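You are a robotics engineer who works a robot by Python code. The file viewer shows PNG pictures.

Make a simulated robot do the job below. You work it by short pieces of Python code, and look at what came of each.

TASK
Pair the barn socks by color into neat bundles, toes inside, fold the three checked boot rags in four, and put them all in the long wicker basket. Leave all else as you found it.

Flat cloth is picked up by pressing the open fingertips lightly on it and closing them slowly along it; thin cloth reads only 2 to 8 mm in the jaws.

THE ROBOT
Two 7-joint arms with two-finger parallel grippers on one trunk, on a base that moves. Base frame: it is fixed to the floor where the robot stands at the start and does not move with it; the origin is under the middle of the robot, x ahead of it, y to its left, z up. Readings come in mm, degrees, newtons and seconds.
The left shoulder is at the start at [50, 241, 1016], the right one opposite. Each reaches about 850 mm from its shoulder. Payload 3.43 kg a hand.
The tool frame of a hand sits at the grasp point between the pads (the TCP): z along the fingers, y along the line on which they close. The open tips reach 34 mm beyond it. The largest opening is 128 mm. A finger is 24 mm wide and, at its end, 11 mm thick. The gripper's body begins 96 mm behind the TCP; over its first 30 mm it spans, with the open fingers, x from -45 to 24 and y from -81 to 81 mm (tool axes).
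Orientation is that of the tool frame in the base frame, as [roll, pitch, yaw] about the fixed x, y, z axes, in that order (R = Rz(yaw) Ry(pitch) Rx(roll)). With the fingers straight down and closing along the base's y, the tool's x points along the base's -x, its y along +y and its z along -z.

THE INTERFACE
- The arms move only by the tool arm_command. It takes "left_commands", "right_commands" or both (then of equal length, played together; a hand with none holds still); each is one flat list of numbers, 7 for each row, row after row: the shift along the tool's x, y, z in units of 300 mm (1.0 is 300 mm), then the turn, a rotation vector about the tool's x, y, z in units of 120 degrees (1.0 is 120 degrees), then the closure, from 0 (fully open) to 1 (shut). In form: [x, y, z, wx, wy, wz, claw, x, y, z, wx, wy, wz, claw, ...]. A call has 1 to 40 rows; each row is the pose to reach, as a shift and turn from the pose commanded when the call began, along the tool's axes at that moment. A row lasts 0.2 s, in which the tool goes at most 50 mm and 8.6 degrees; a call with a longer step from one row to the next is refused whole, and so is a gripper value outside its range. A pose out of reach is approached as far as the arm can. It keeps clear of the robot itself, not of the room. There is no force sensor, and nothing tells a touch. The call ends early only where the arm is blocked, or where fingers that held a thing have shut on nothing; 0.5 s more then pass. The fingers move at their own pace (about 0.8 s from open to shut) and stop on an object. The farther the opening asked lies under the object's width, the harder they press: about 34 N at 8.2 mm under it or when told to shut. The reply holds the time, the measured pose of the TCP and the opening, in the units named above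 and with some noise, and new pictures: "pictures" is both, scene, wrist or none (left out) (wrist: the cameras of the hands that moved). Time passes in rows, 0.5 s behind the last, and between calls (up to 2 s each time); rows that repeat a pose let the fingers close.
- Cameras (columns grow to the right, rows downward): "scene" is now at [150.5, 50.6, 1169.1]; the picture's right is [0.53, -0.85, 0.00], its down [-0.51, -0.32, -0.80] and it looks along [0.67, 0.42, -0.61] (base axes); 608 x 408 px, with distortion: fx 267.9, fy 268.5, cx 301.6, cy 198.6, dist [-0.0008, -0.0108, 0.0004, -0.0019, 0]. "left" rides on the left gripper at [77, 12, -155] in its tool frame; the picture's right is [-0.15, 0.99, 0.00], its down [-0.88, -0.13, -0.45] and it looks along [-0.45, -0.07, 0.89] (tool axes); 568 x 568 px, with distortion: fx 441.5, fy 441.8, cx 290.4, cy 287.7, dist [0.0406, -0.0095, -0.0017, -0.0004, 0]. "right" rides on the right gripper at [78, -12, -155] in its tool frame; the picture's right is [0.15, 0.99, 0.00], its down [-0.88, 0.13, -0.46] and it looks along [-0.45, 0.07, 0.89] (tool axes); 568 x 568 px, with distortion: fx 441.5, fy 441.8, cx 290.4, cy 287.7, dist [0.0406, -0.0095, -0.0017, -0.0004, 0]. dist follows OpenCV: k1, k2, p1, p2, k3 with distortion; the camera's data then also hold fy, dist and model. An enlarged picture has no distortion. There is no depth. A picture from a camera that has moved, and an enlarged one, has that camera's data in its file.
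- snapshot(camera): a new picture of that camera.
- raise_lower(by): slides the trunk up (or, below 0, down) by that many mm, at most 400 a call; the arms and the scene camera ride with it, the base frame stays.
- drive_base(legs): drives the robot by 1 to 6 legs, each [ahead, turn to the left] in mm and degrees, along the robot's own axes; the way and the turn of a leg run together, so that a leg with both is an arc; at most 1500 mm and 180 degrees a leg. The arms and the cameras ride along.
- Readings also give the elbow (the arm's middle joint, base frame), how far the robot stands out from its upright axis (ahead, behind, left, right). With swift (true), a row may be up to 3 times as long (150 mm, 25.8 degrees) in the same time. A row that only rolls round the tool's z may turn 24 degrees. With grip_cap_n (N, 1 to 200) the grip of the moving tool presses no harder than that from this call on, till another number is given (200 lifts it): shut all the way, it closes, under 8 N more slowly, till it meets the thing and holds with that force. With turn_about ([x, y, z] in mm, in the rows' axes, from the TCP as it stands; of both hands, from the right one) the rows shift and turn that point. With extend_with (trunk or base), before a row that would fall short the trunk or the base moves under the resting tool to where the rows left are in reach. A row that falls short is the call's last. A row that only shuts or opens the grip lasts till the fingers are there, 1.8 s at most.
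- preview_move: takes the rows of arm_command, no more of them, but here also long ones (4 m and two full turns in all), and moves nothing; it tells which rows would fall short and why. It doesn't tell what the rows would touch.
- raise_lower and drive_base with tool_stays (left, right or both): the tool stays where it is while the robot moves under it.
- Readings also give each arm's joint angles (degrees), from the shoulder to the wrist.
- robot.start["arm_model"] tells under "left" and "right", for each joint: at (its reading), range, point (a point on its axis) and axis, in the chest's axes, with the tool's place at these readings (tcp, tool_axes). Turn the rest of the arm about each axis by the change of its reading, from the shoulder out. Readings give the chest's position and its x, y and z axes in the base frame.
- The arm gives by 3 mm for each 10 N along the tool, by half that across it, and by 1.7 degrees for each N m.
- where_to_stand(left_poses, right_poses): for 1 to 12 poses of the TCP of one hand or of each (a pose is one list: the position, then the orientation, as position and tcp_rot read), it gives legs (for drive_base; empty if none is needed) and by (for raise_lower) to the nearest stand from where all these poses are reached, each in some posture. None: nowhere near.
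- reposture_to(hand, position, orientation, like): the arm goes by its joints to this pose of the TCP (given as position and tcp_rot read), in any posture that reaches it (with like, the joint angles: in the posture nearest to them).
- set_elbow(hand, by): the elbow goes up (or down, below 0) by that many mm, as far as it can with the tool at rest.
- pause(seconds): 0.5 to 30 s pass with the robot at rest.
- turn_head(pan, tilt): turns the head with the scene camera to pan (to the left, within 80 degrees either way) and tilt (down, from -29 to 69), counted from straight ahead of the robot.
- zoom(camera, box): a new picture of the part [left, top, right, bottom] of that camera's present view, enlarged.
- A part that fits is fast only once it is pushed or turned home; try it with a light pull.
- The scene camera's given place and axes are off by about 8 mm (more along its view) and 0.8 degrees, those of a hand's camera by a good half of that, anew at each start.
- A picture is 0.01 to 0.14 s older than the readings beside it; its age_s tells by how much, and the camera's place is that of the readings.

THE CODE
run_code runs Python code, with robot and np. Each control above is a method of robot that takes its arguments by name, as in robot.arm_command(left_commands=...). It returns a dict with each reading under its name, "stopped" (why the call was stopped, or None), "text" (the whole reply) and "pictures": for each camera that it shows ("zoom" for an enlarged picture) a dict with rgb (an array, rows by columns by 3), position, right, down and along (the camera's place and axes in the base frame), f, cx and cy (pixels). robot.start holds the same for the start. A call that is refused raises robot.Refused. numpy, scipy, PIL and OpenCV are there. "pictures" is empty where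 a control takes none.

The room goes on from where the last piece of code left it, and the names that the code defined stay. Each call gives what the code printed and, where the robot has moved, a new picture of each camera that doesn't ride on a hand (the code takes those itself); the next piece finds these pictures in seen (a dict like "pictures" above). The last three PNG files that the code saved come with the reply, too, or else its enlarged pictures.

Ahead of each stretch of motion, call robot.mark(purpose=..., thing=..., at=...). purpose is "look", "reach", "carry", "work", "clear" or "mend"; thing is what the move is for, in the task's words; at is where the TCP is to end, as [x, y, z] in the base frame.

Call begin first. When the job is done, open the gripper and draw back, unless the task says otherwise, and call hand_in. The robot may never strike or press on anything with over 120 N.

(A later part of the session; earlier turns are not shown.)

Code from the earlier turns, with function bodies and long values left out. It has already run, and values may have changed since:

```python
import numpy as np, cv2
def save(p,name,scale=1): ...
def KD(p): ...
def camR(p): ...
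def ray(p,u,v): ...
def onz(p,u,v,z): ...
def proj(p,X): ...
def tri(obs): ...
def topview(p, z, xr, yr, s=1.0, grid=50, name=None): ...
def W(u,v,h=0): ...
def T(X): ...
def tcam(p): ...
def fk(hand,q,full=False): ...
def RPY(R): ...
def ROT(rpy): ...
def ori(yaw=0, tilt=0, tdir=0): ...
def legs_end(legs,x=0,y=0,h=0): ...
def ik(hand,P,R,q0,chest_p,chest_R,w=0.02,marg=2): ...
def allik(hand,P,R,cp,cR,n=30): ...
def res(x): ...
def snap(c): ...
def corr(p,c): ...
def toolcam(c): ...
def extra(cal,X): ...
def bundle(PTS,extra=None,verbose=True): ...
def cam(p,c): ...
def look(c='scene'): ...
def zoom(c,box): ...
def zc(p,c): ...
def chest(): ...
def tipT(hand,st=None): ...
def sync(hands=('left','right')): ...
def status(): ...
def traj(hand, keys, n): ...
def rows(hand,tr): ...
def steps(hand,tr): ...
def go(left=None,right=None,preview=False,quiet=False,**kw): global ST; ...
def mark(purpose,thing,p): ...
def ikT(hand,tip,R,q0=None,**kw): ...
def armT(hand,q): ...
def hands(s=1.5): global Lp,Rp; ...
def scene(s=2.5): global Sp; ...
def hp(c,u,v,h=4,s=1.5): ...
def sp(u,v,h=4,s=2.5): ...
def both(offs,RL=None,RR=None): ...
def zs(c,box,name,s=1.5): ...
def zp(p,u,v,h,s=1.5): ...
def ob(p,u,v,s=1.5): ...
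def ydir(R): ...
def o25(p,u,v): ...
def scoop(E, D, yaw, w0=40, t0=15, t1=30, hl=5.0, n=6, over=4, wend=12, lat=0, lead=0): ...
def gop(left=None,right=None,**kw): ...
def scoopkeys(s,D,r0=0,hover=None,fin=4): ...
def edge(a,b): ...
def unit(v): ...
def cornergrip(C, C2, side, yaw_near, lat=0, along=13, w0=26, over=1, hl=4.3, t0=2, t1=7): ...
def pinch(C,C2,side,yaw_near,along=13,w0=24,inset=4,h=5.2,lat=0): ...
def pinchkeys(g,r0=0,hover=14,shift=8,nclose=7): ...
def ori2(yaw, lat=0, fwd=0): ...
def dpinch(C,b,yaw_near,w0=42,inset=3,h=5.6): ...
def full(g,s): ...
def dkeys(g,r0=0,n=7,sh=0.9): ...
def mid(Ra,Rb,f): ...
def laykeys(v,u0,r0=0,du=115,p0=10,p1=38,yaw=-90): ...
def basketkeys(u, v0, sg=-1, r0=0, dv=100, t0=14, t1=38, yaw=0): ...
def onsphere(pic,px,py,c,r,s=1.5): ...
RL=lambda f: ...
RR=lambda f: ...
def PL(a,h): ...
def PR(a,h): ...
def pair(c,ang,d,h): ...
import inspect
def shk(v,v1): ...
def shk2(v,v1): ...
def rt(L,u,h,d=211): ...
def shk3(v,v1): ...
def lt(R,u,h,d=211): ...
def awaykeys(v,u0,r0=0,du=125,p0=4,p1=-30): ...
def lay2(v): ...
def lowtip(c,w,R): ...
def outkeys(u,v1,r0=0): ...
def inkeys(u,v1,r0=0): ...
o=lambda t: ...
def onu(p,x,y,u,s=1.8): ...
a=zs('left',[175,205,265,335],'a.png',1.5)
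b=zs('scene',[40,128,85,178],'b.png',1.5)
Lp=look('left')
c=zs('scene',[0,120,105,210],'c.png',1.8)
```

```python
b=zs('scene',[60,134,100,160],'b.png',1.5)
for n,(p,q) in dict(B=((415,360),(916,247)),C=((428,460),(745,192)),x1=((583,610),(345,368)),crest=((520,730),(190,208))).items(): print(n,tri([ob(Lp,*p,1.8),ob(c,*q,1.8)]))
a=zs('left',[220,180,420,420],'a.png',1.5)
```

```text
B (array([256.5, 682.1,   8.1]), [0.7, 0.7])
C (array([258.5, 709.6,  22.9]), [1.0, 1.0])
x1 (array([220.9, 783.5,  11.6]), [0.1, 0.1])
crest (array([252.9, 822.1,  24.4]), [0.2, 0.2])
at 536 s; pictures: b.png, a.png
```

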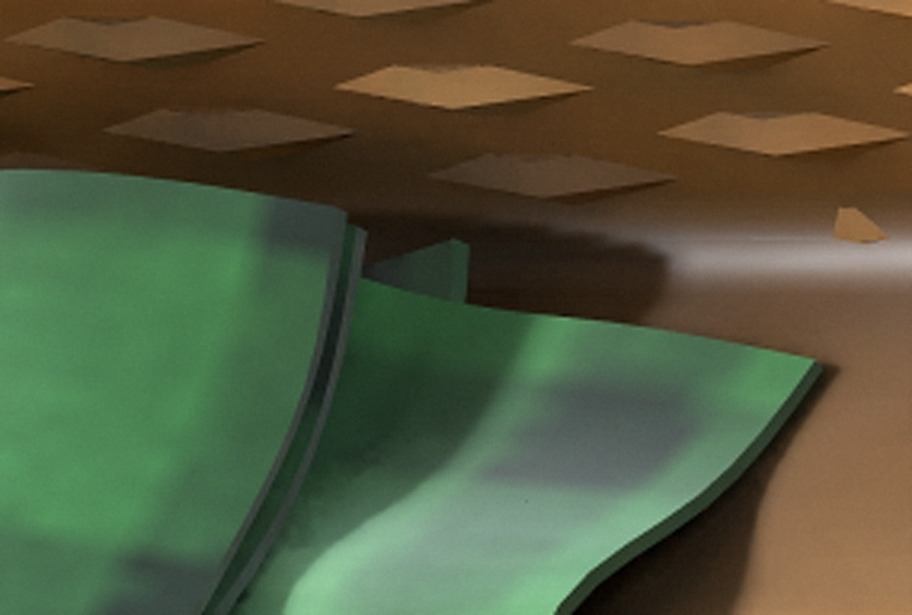

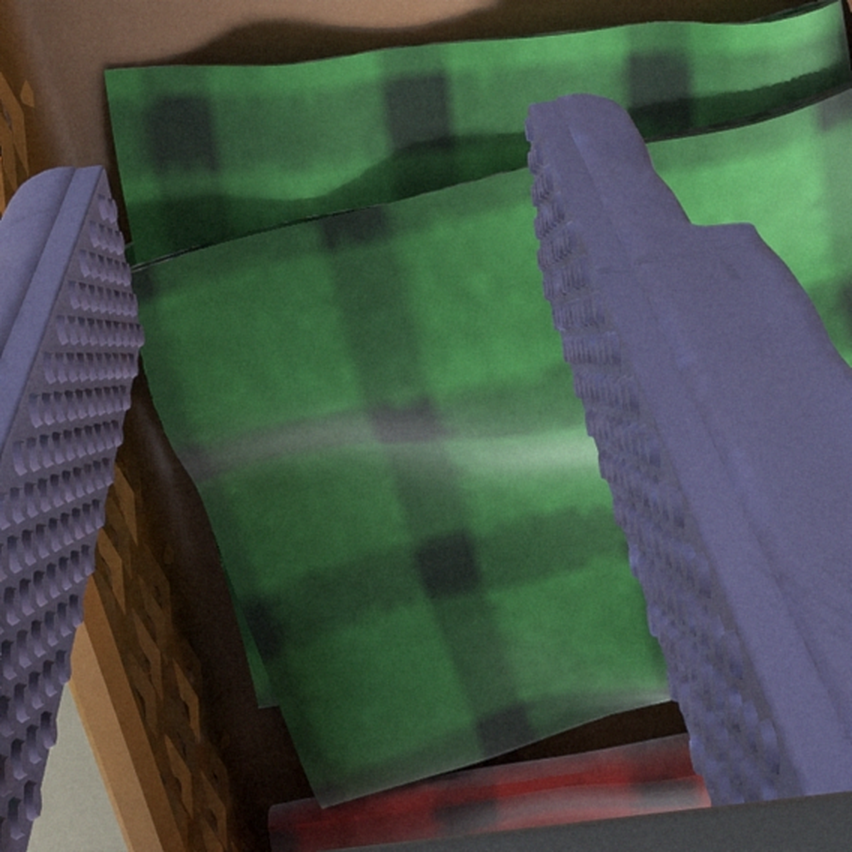

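```python
mark('reach','blue boot rag',(395,815,125))
gop([(3,(245,705,125),ori2(68,0,5),44),(8,(330,770,135),ori2(34,0,16),44),(13,(395,815,125),ori2(5,0,28),44)])
Lp=look('left'); save(Lp,'h.png',1.8)
c=zs('scene',[0,25,100,115],'c.png',1.8)
```

```text
left tip [394.4 816.2 123.9] err [-0.6  1.2 -1.1] rot err 0.2 w 43.8 q [121, 68, -111, 79, 95, -72, 14] elb [-27. 840. 305.]
right tip [239.9 110.5 119.9] err [ 0.2  0.3 -0.1] rot err 0.1 w 30.3 q [133, 50, -113, 117, -72, 82, -37] elb [  27. -147.  385.]
t 539.3 chest [-190.  317.  244.]
at 539 s; pictures: scene, h.png, c.png
```

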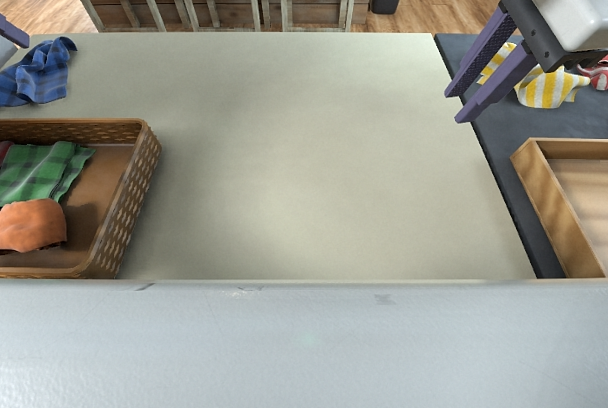

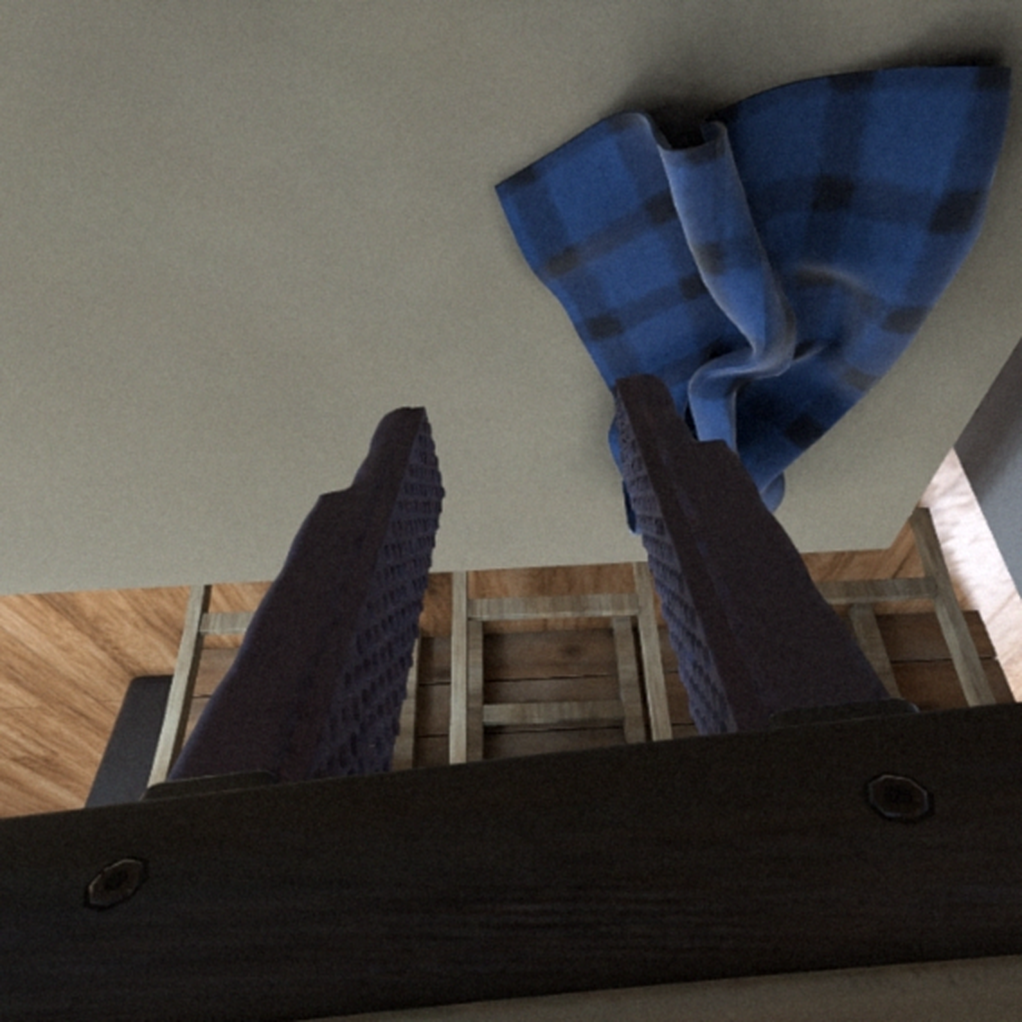

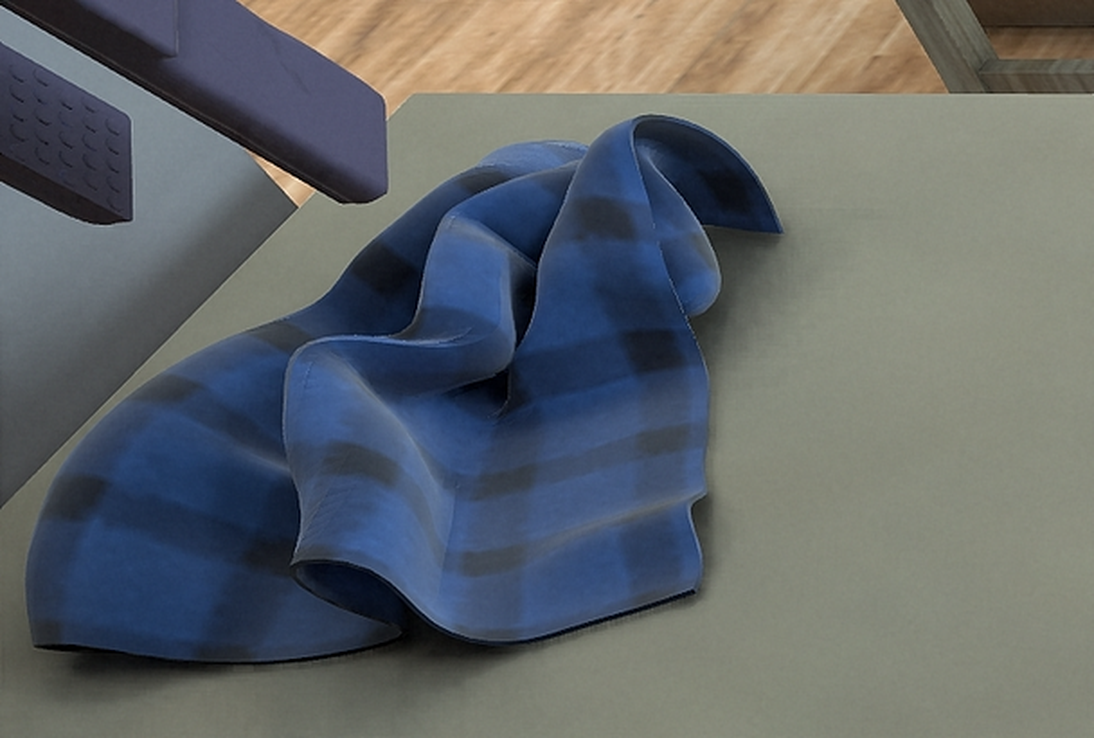

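```python
a=zs('left',[265,0,568,303],'a.png',1.9)
b=zs('scene',[0,70,70,112],'b.png',1.9)
for n,(p,q) in dict(P=((495,187),(695,592)),Q=((1010,68),(35,648)),k=((955,210),(80,495)),k2=((712,258),(362,462)),k3=((563,262),(660,530))).items(): print(n,tri([ob(Lp,*p,1.8),ob(c,*q,1.8)]))
```

```text
P (array([405.6, 809.6,   3. ]), [1.3, 1.3])
Q (array([377.7, 964.3,   6.9]), [1.0, 1.0])
k (array([412.1, 955.3,  25.7]), [0.1, 0.1])
k2 (array([417.7, 878.8,  32.2]), [0.6, 0.6])
k3 (array([434.9, 832.7,   2.5]), [3.5, 3.5])
at 539 s; pictures: a.png, b.png
```

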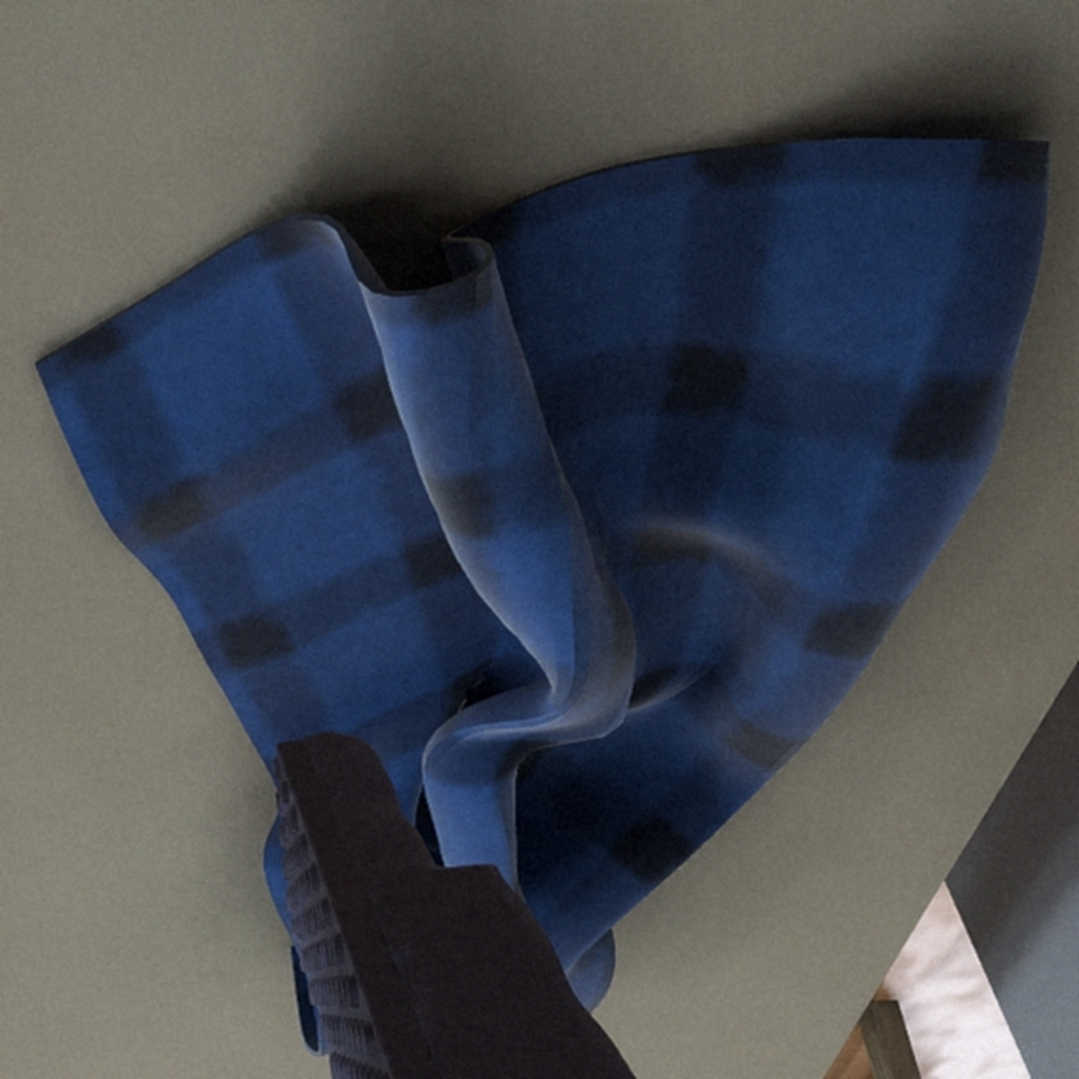

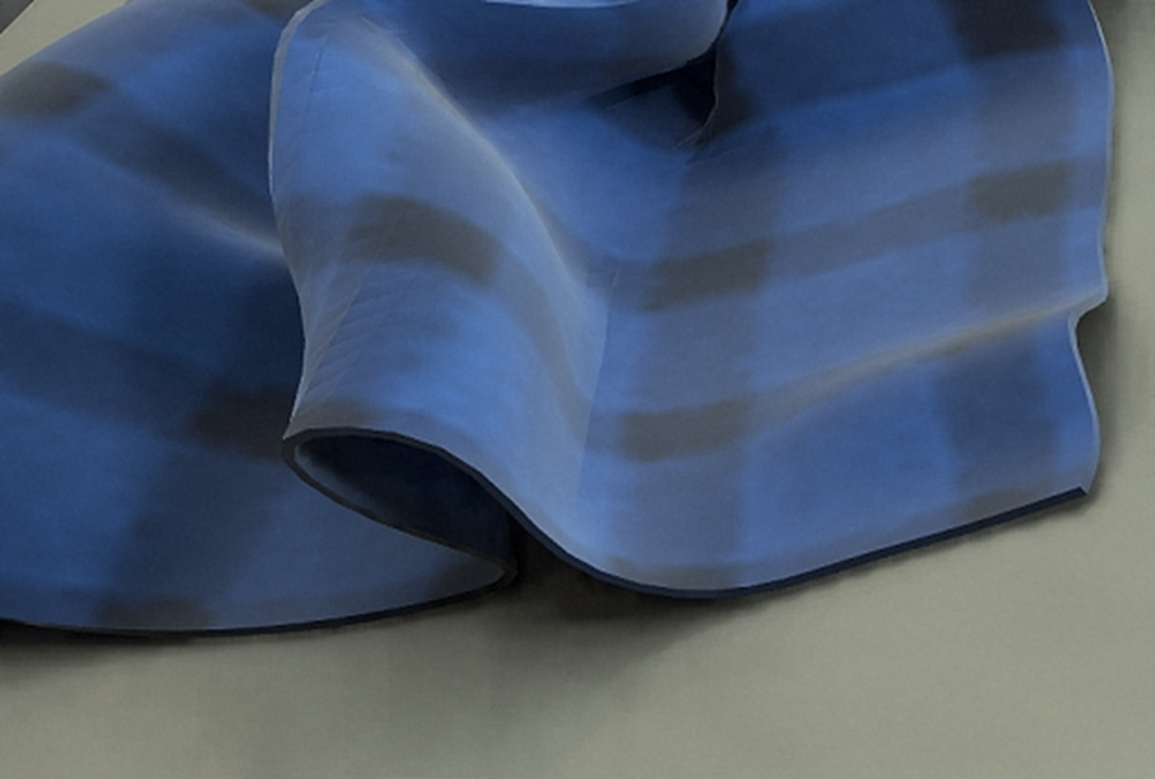

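```python
pts=dict(P=(37,364,8),s1a=(62,350,8),s1b=(112,323,8),s2a=(250,238,8),s2b=(300,216,9),Q=(1049,142,12),s6a=(985,140,11),s5b=(785,141,9),s5a=(700,152,8),s4b=(530,195,8),s4a=(450,236,10),r1=(173,508,12),r2=(254,638,8),m1=(705,375,8),m0=(742,160,8))
X={k:zp(a,*v,1.9) for k,v in pts.items()}
for k in X: print(k,np.round(X[k],1),round(np.linalg.norm(X[k]-X['P']),1),round(np.linalg.norm(X[k]-X['Q']),1))
for n,(p,q) in dict(P=((37,364),(1085,490)),tipL=((495,258),(284,445)),top=((420,293),(390,430)),s3x=((455,505),(422,238)),baseL=((448,238),(512,575)),s2x=((362,402),(685,432)),Q5=((742,148),(155,628))).items(): print(n,tri([ob(a,*p,1.9),ob(b,*q,1.9)]))
```

```text
P [403.8 809.4   8. ] 0.0 154.7
s1a [401.6 813.7   8. ] 4.8 150.1
s1b [397.4 822.1   8. ] 14.2 141.1
s2a [384.7 844.1   8. ] 39.6 117.8
s2b [381.2 851.6   9. ] 47.9 110.1
Q [375.9 961.5  12. ] 154.7 0.0
s6a [375.5 952.3  11. ] 145.7 9.3
s5b [374.7 923.3   9. ] 117.6 38.3
s5a [376.  911.3   8. ] 105.6 50.4
s4b [380.8 886.8   8. ] 80.7 75.0
s4a [385.4 874.9  10. ] 68.1 87.1
r1 [431.1 831.5  12. ] 35.4 141.2
r2 [466.2 847.4   8. ] 73.1 145.6
m1 [413.9 922.    8. ] 113.1 55.0
m0 [377.7 918.    8. ] 111.7 43.7
P (array([405.8, 809.6,   3. ]), [1.1, 1.1])
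tipL (array([377.7, 877. ,  30.3]), [0.3, 0.3])
top (array([382.6, 867.2,  29.1]), [0.1, 0.1])
s3x (array([415.6, 876.4,  34. ]), [1.2, 1.2])
baseL (array([387.9, 876.5,   3.8]), [1.3, 1.3])
s2x (array([414.2, 865. ,   6.2]), [1.7, 1.7])
Q5 (array([378.3, 920.1,   2.3]), [0.6, 0.6])
at 539 s; pictures: none, as the robot has not moved
```

```python
for f in (8,12,16,20):
    print(f,end=' '); go([(6,(400,886,30),ori2(7,0,f),56),(8,(400,886,8),None,56)],preview=True)
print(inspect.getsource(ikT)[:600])
```

```text
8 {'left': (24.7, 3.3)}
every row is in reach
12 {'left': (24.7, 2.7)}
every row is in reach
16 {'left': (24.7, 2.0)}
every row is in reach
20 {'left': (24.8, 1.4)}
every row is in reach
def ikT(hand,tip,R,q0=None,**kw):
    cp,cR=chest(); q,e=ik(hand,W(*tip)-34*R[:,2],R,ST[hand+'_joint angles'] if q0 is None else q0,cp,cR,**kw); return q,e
at 539 s; pictures: scene
```

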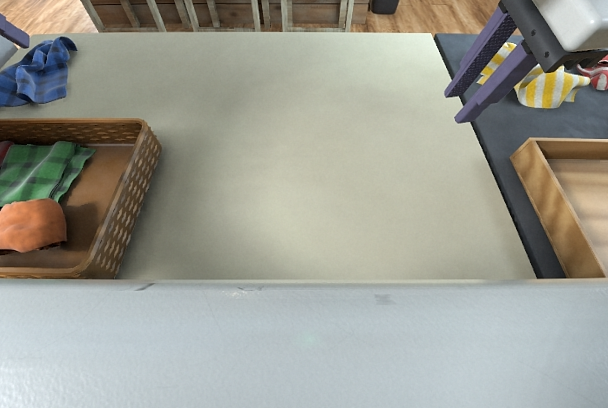

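```python
mark('reach','blue boot rag',(396,887,7))
gop([(4,(396,880,75),ori2(7,0,14),60),(7,(396,887,30),ori2(7,0,7),60)])
Lp=look('left'); save(Lp,'h.png',1.8)
```

```text
left tip [395.7 887.3  28.8] err [-0.3  0.3 -1.2] rot err 0.2 w 59.7 q [101, 44, -109, 25, 106, -86, -14] elb [ 89. 763. 281.]
right tip [240.1 110.3 120. ] err [ 0.4  0.  -0.1] rot err 0.1 w 30.3 q [133, 50, -113, 117, -72, 82, -37] elb [  27. -147.  385.]
t 541.1 chest [-189.  316.  244.]
at 541 s; pictures: scene, h.png
```

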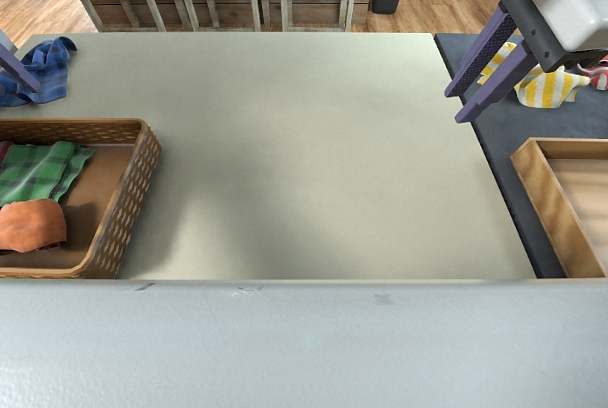

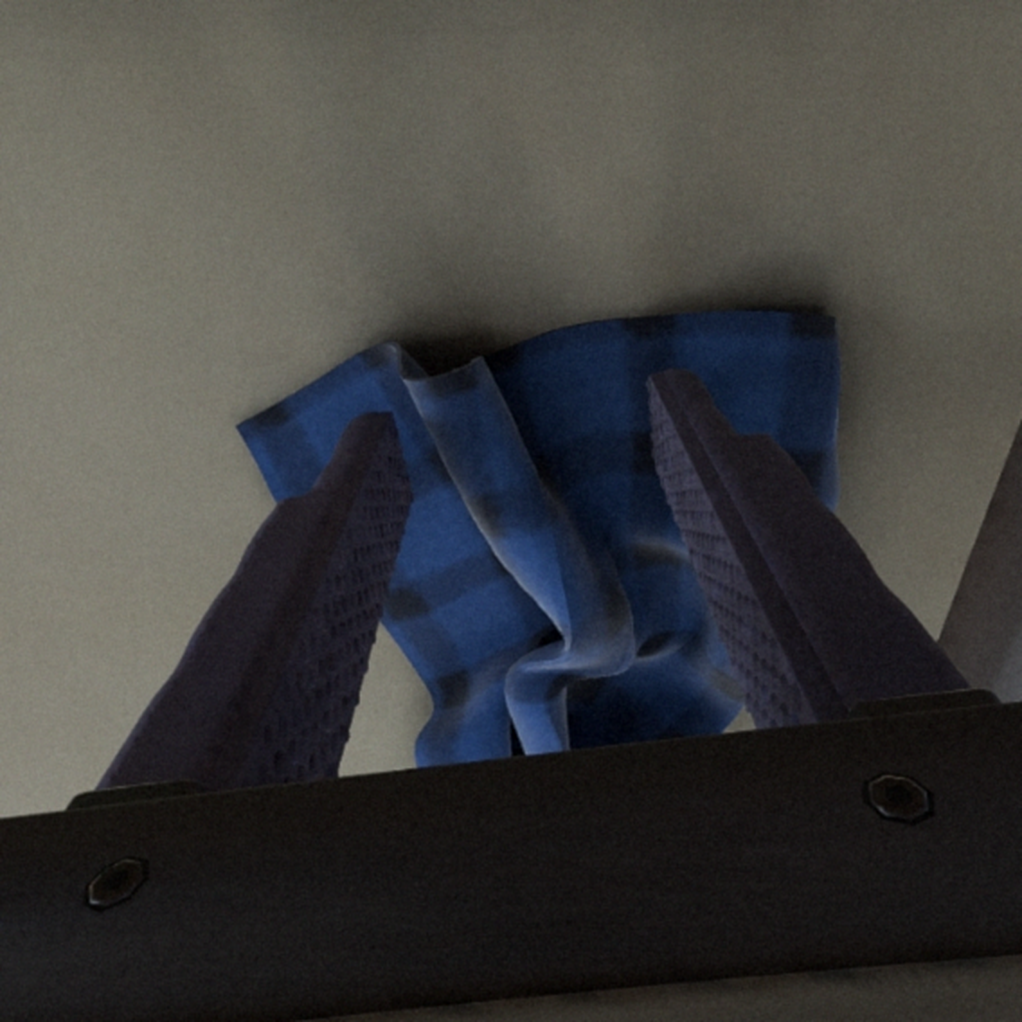

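```python
gop([(2,(396,887,8.2),None,60),(3,None,None,60),(10,(397,879,8.2),None,15),(11,None,None,15)])
Lp=look('left'); save(Lp,'h.png',1.8)
c=zs('scene',[0,55,75,115],'c.png',1.6)
```

```text
left tip [396.5 880.6   9.8] err [-0.5  1.6  1.6] rot err 0.4 w 14.6 q [99, 46, -108, 30, 105, -83, -10] elb [ 83. 770. 274.]
right tip [239.5 110.1 120.2] err [-0.2 -0.1  0.1] rot err 0.1 w 30.3 q [133, 50, -113, 117, -72, 82, -37] elb [  27. -147.  385.]
t 543.9 chest [-190.  316.  244.]
at 544 s; pictures: scene, h.png, c.png
```

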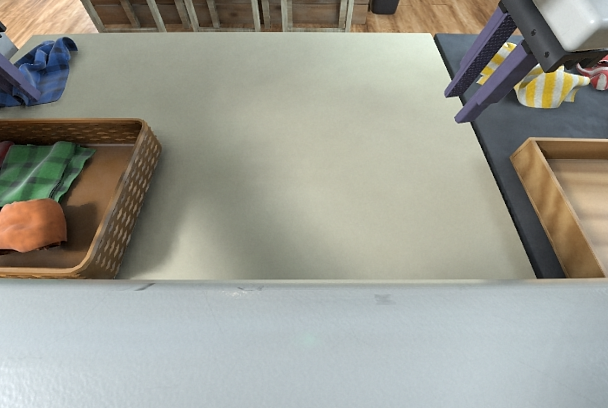

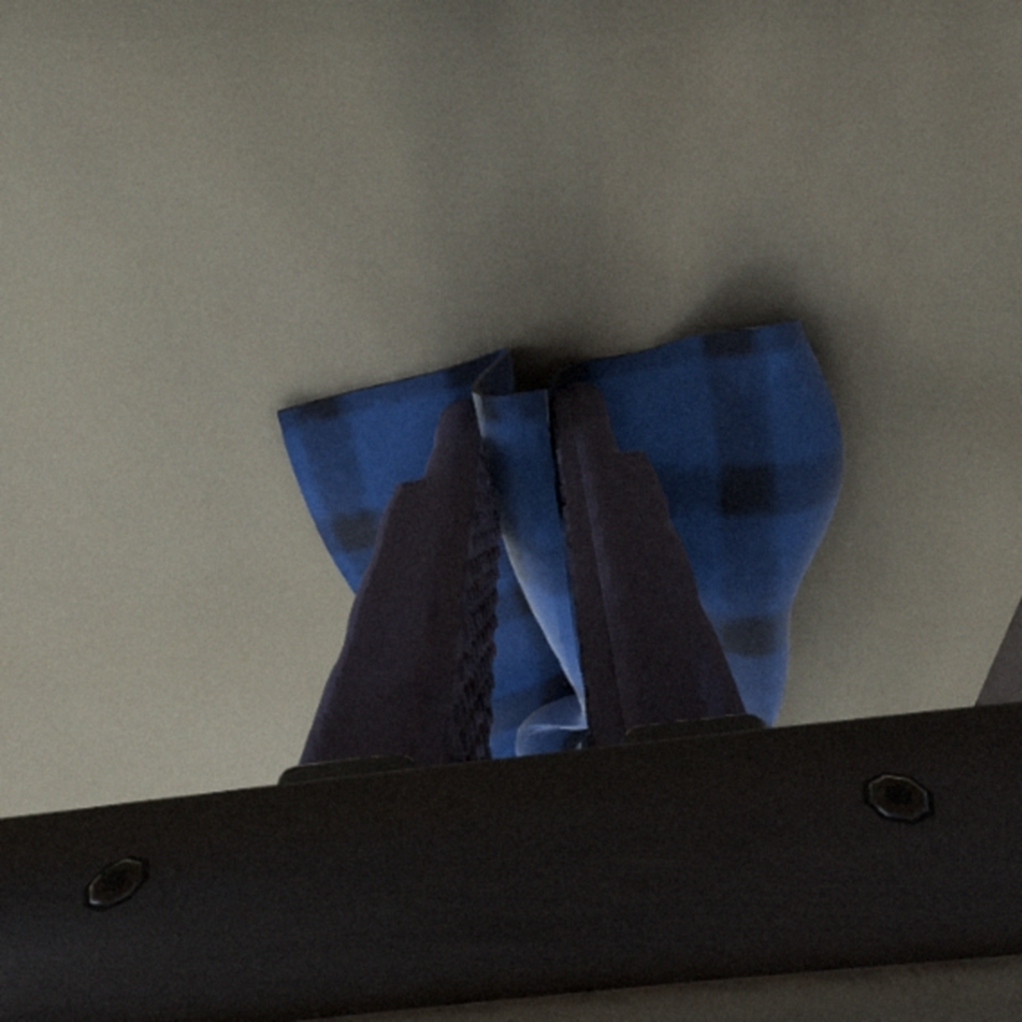

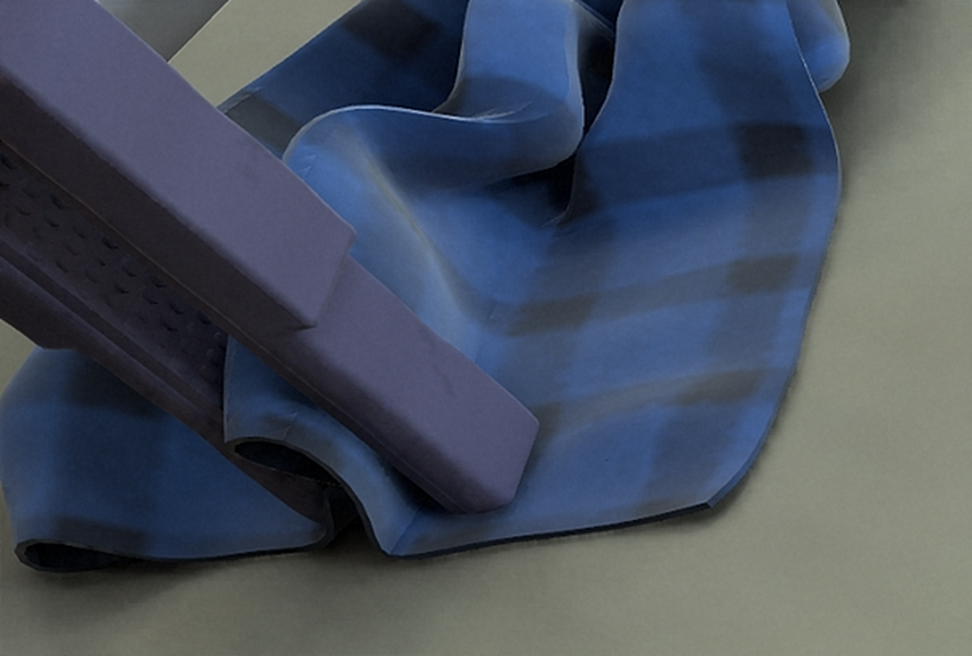

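```python
mark('work','blue boot rag',(402,833,8))
gop([(9,(402.5,833,8.0),None,108),(10,None,None,108),(13,(396,846,34),None,70)])
Lp=look('left'); save(Lp,'h.png',1.8)
c=zs('scene',[0,40,125,120],'c.png',1.8)
```

```text
left tip [395.8 846.7  33.5] err [-0.2  0.7 -0.5] rot err 0.5 w 69.8 q [105, 49, -111, 42, 105, -84, -2] elb [ 70. 781. 293.]
right tip [239.8 110.3 120.3] err [0.1 0.1 0.2] rot err 0.1 w 30.3 q [133, 50, -113, 117, -72, 82, -37] elb [  27. -147.  385.]
t 546.9 chest [-190.  316.  244.]
at 547 s; pictures: scene, h.png, c.png
```

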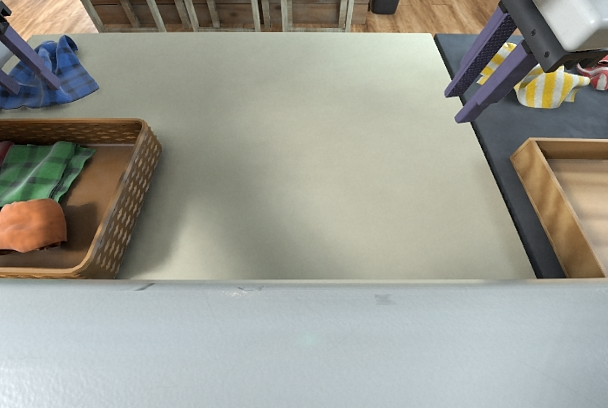

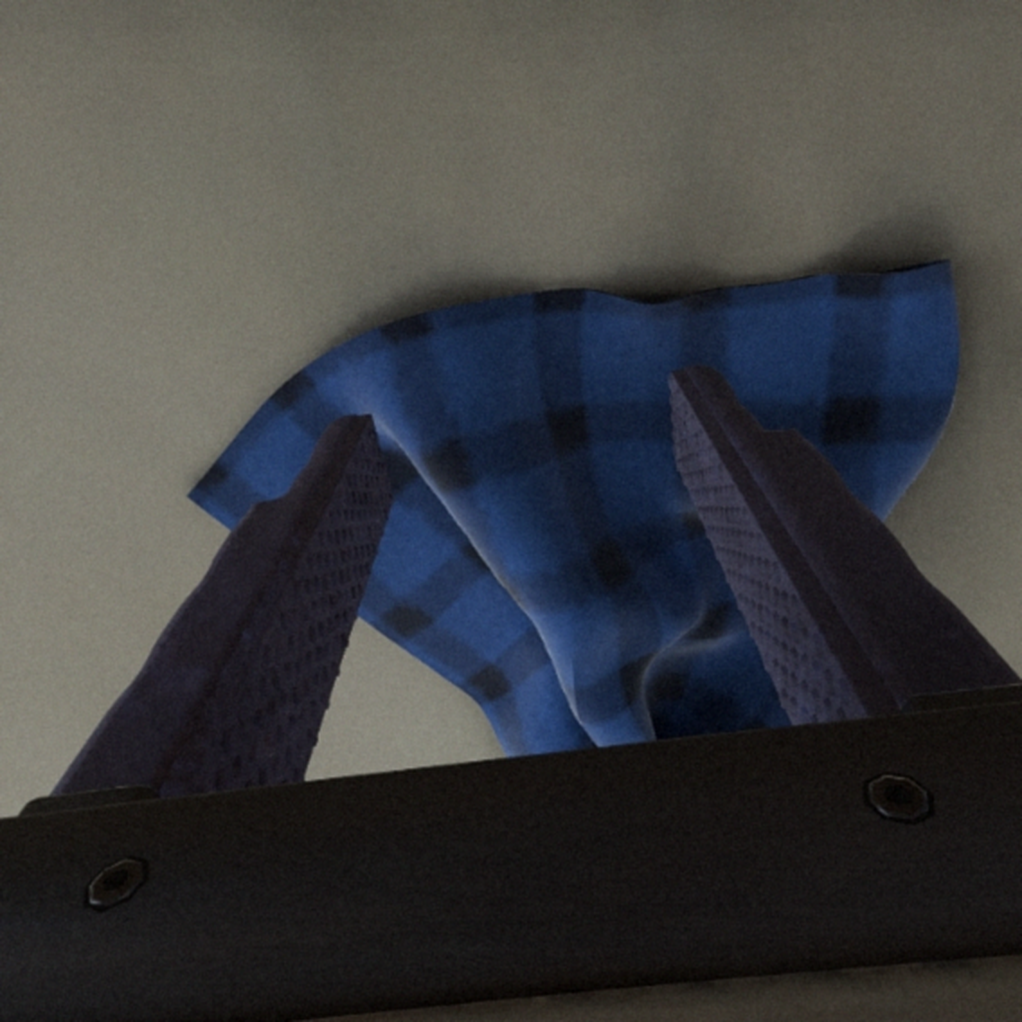

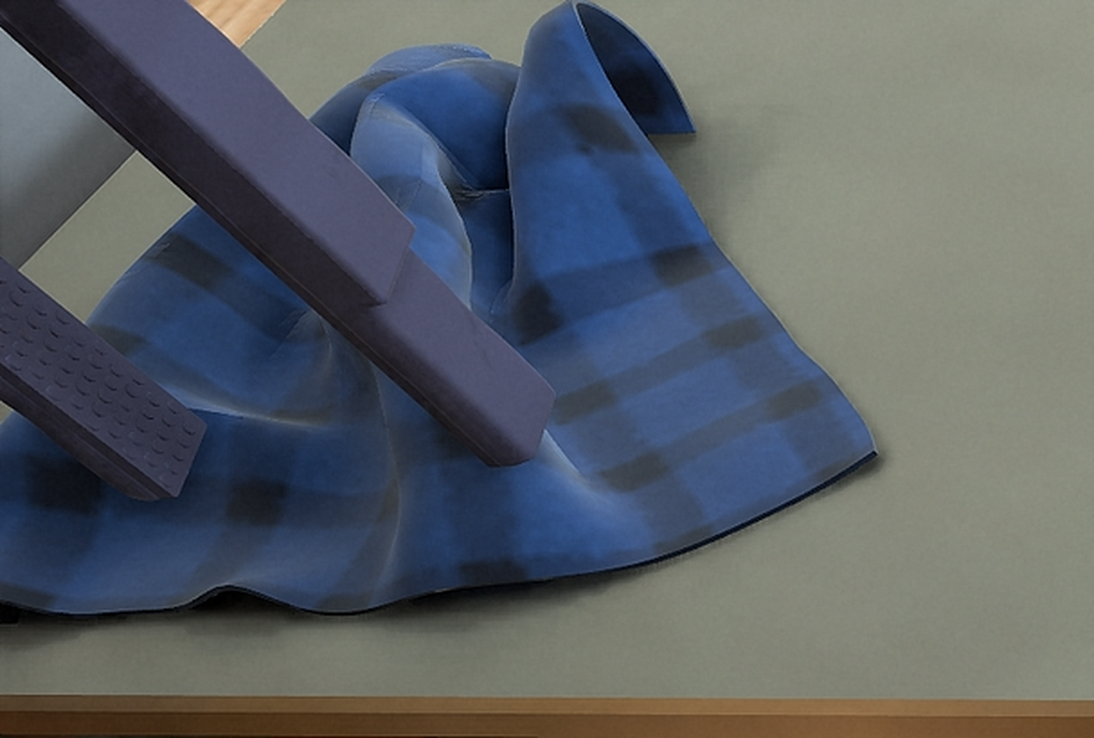

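```python
E=[(188,496,8),(212,467,8),(283,384,8),(335,347,9),(403,319,10),(480,302,10),(559,290,8),(610,293,11),(650,304,14),(705,289,10),(780,281,9),(857,273,12),(950,261,17)]
X=[zp(Lp,*e,1.8) for e in E]; s=np.r_[0,np.cumsum([np.linalg.norm(b-a) for a,b in zip(X,X[1:])])]
for x,si in zip(X,s): print(np.round(x,1),round(si,1))
print(np.round(zp(Lp,566,427,8,1.8),1),np.round(zp(Lp,610,562,12,1.8),1))
a=zs('left',[440,120,560,240],'a.png',1.3)
```

```text
[427.2 748.9   8. ] 0.0
[417.6 758.    8. ] 13.2
[392.7 782.6   8. ] 48.2
[382.2 798.1   9. ] 67.0
[374.7 816.3  10. ] 86.7
[370.7 835.7  10. ] 106.5
[368.7 855.1   8. ] 126.1
[368.7 867.4  11. ] 138.8
[370.6 876.8  14. ] 148.8
[368.5 890.5  10. ] 163.2
[367.4 908.7   9. ] 181.5
[364.9 925.6  12. ] 198.8
[361.2 943.9  17. ] 218.2
[406.5 857.4   8. ] [450.1 871.   12. ]
at 547 s; pictures: a.png
```

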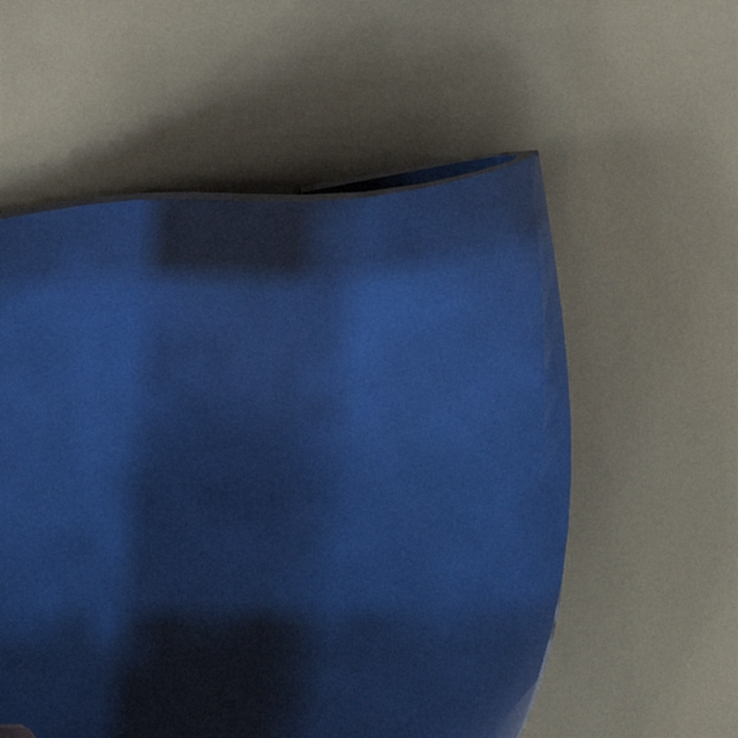

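```python
mark('reach','blue boot rag',(385,851,7))
gop([(2,(386,850.5,18),ori2(3,0,5),44),(4,(385.5,850.5,7.0),None,44),(5,None,None,44),(11,None,None,13),(12,None,None,0),(13,None,None,0)])
Lp=look('left'); save(Lp,'h.png',1.8)
```

```text
left tip [385.7 850.5   9.4] err [0.2 0.  2.4] rot err 0.2 w 4.2 q [102, 50, -111, 42, 104, -83, -6] elb [ 69. 783. 283.]
right tip [239.5 110.  120.2] err [-0.2 -0.2  0.1] rot err 0.1 w 30.3 q [133, 50, -113, 117, -72, 82, -37] elb [  27. -147.  385.]
t 555.3 chest [-190.  316.  244.]
at 555 s; pictures: scene, h.png
```

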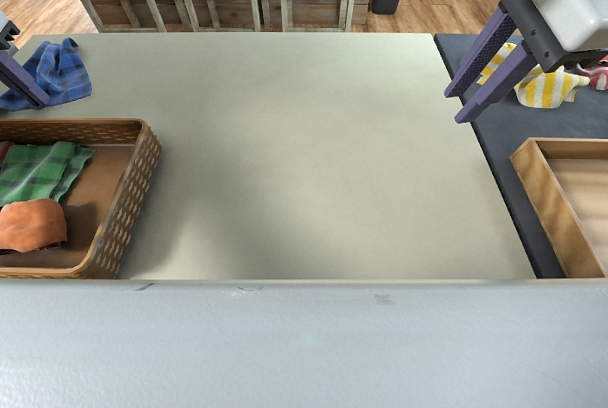

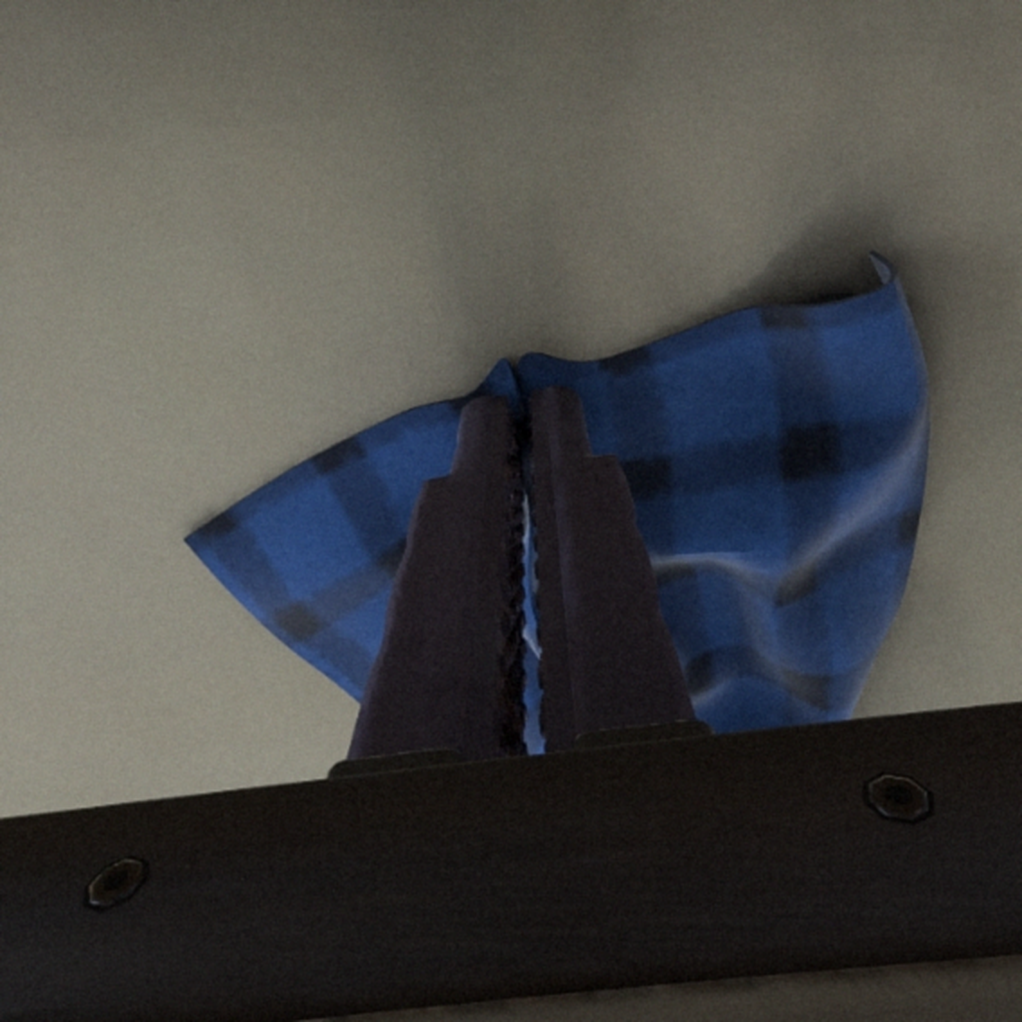

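```python
a=zs('left',[240,180,340,280],'a.png',1.6)
c=zs('scene',[10,80,70,120],'c.png',1.6)
```

```text
at 555 s; pictures: a.png, c.png
```

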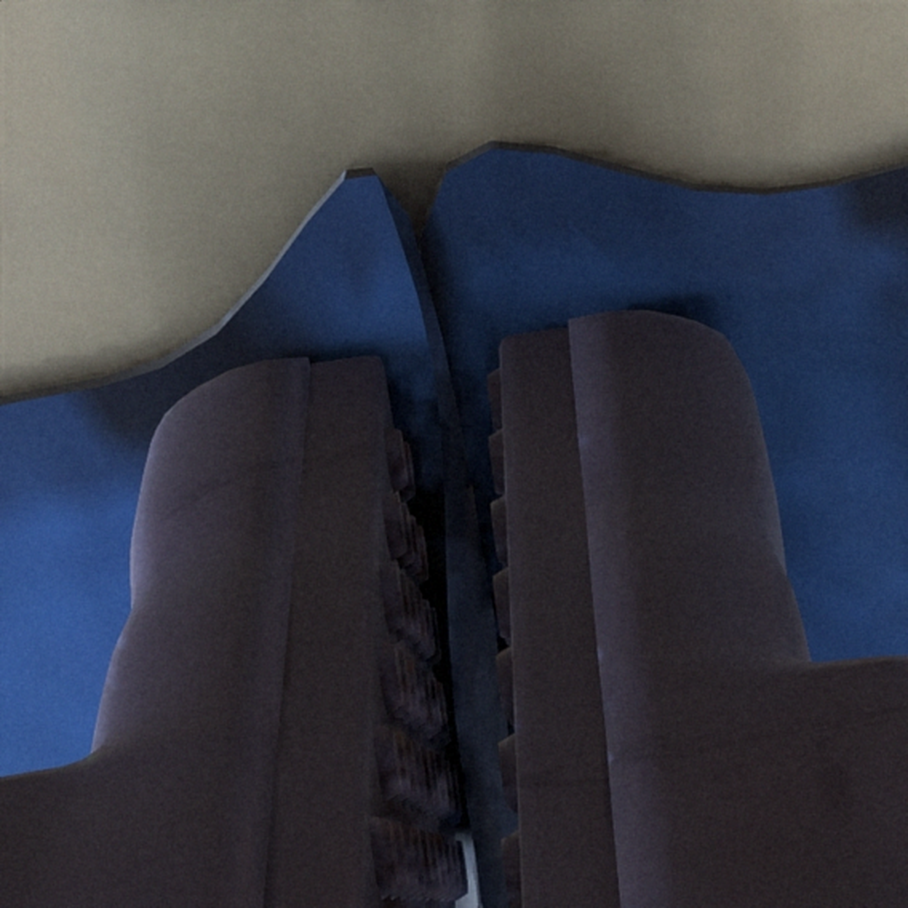

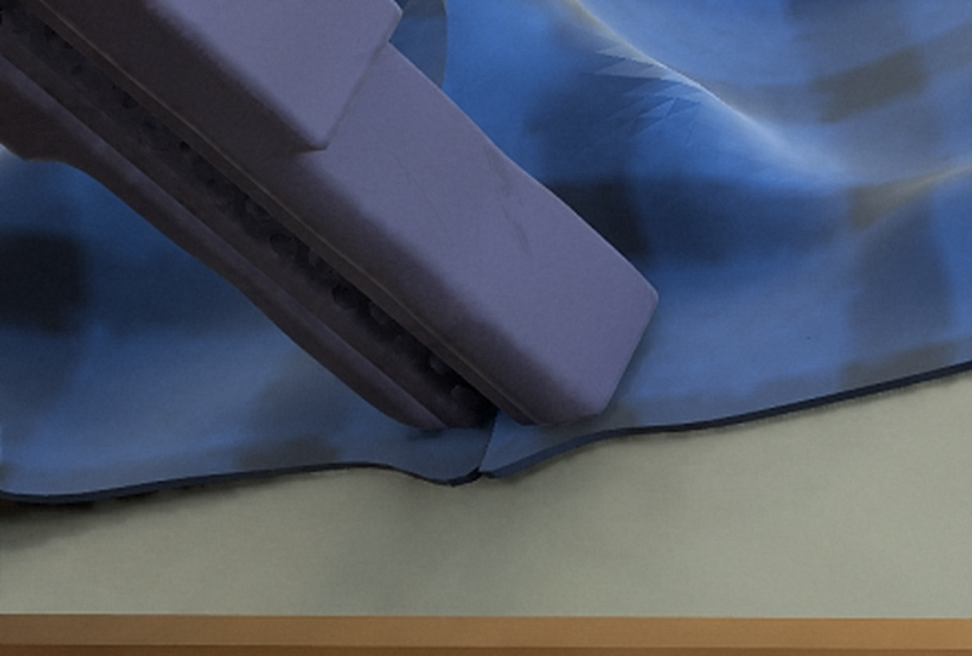

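```python
mark('carry','blue boot rag',(300,440,318))
K=[(2,(385,851,55),None,0),(5,(368,846,165),ori2(0,0,12),0),(8,(335,810,275),ori2(-14,0,20),0),(13,(310,640,318),ori2(-52,0,20),0),(18,(300,460,318),ori2(-85,-5,16),0),(20,(300,440,318),ori2(-90,-8,15),0)]
go(K,preview=True)
```

```text
{'left': (43.8, 7.6)}
every row is in reach
at 555 s; pictures: scene
```

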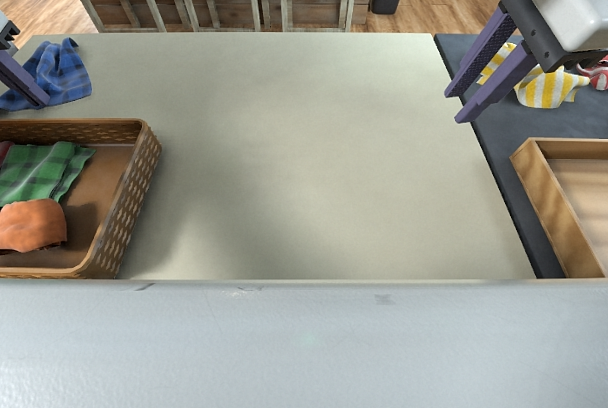

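```python
K=[(2,(385,851,55),None,0),(5,(375,846,165),ori2(0,0,13),0),(8,(358,810,275),ori2(-14,0,22),0),(13,(355,640,322),ori2(-52,0,22),0),(18,(325,470,322),ori2(-85,-5,17),0),(21,(310,440,322),ori2(-90,-8,15),0),(23,None,None,0)]
gop(K)
robot.pause(seconds=1)
hands()
c=zs('scene',[130,0,330,150],'c.png',1.8)
```

```text
left tip [311.1 440.8 321.5] err [ 1.1  0.8 -0.5] rot err 0.1 w 3.2 q [137, 15, -100, 66, 114, -107, -40] elb [ 69. 621. 464.]
right tip [239.8 110.3 119.9] err [ 0.1  0.1 -0.1] rot err 0.1 w 30.3 q [133, 50, -113, 117, -72, 82, -37] elb [  27. -147.  384.]
t 560.3 chest [-190.  316.  244.]
at 562 s; pictures: scene, h.png, c.png
```

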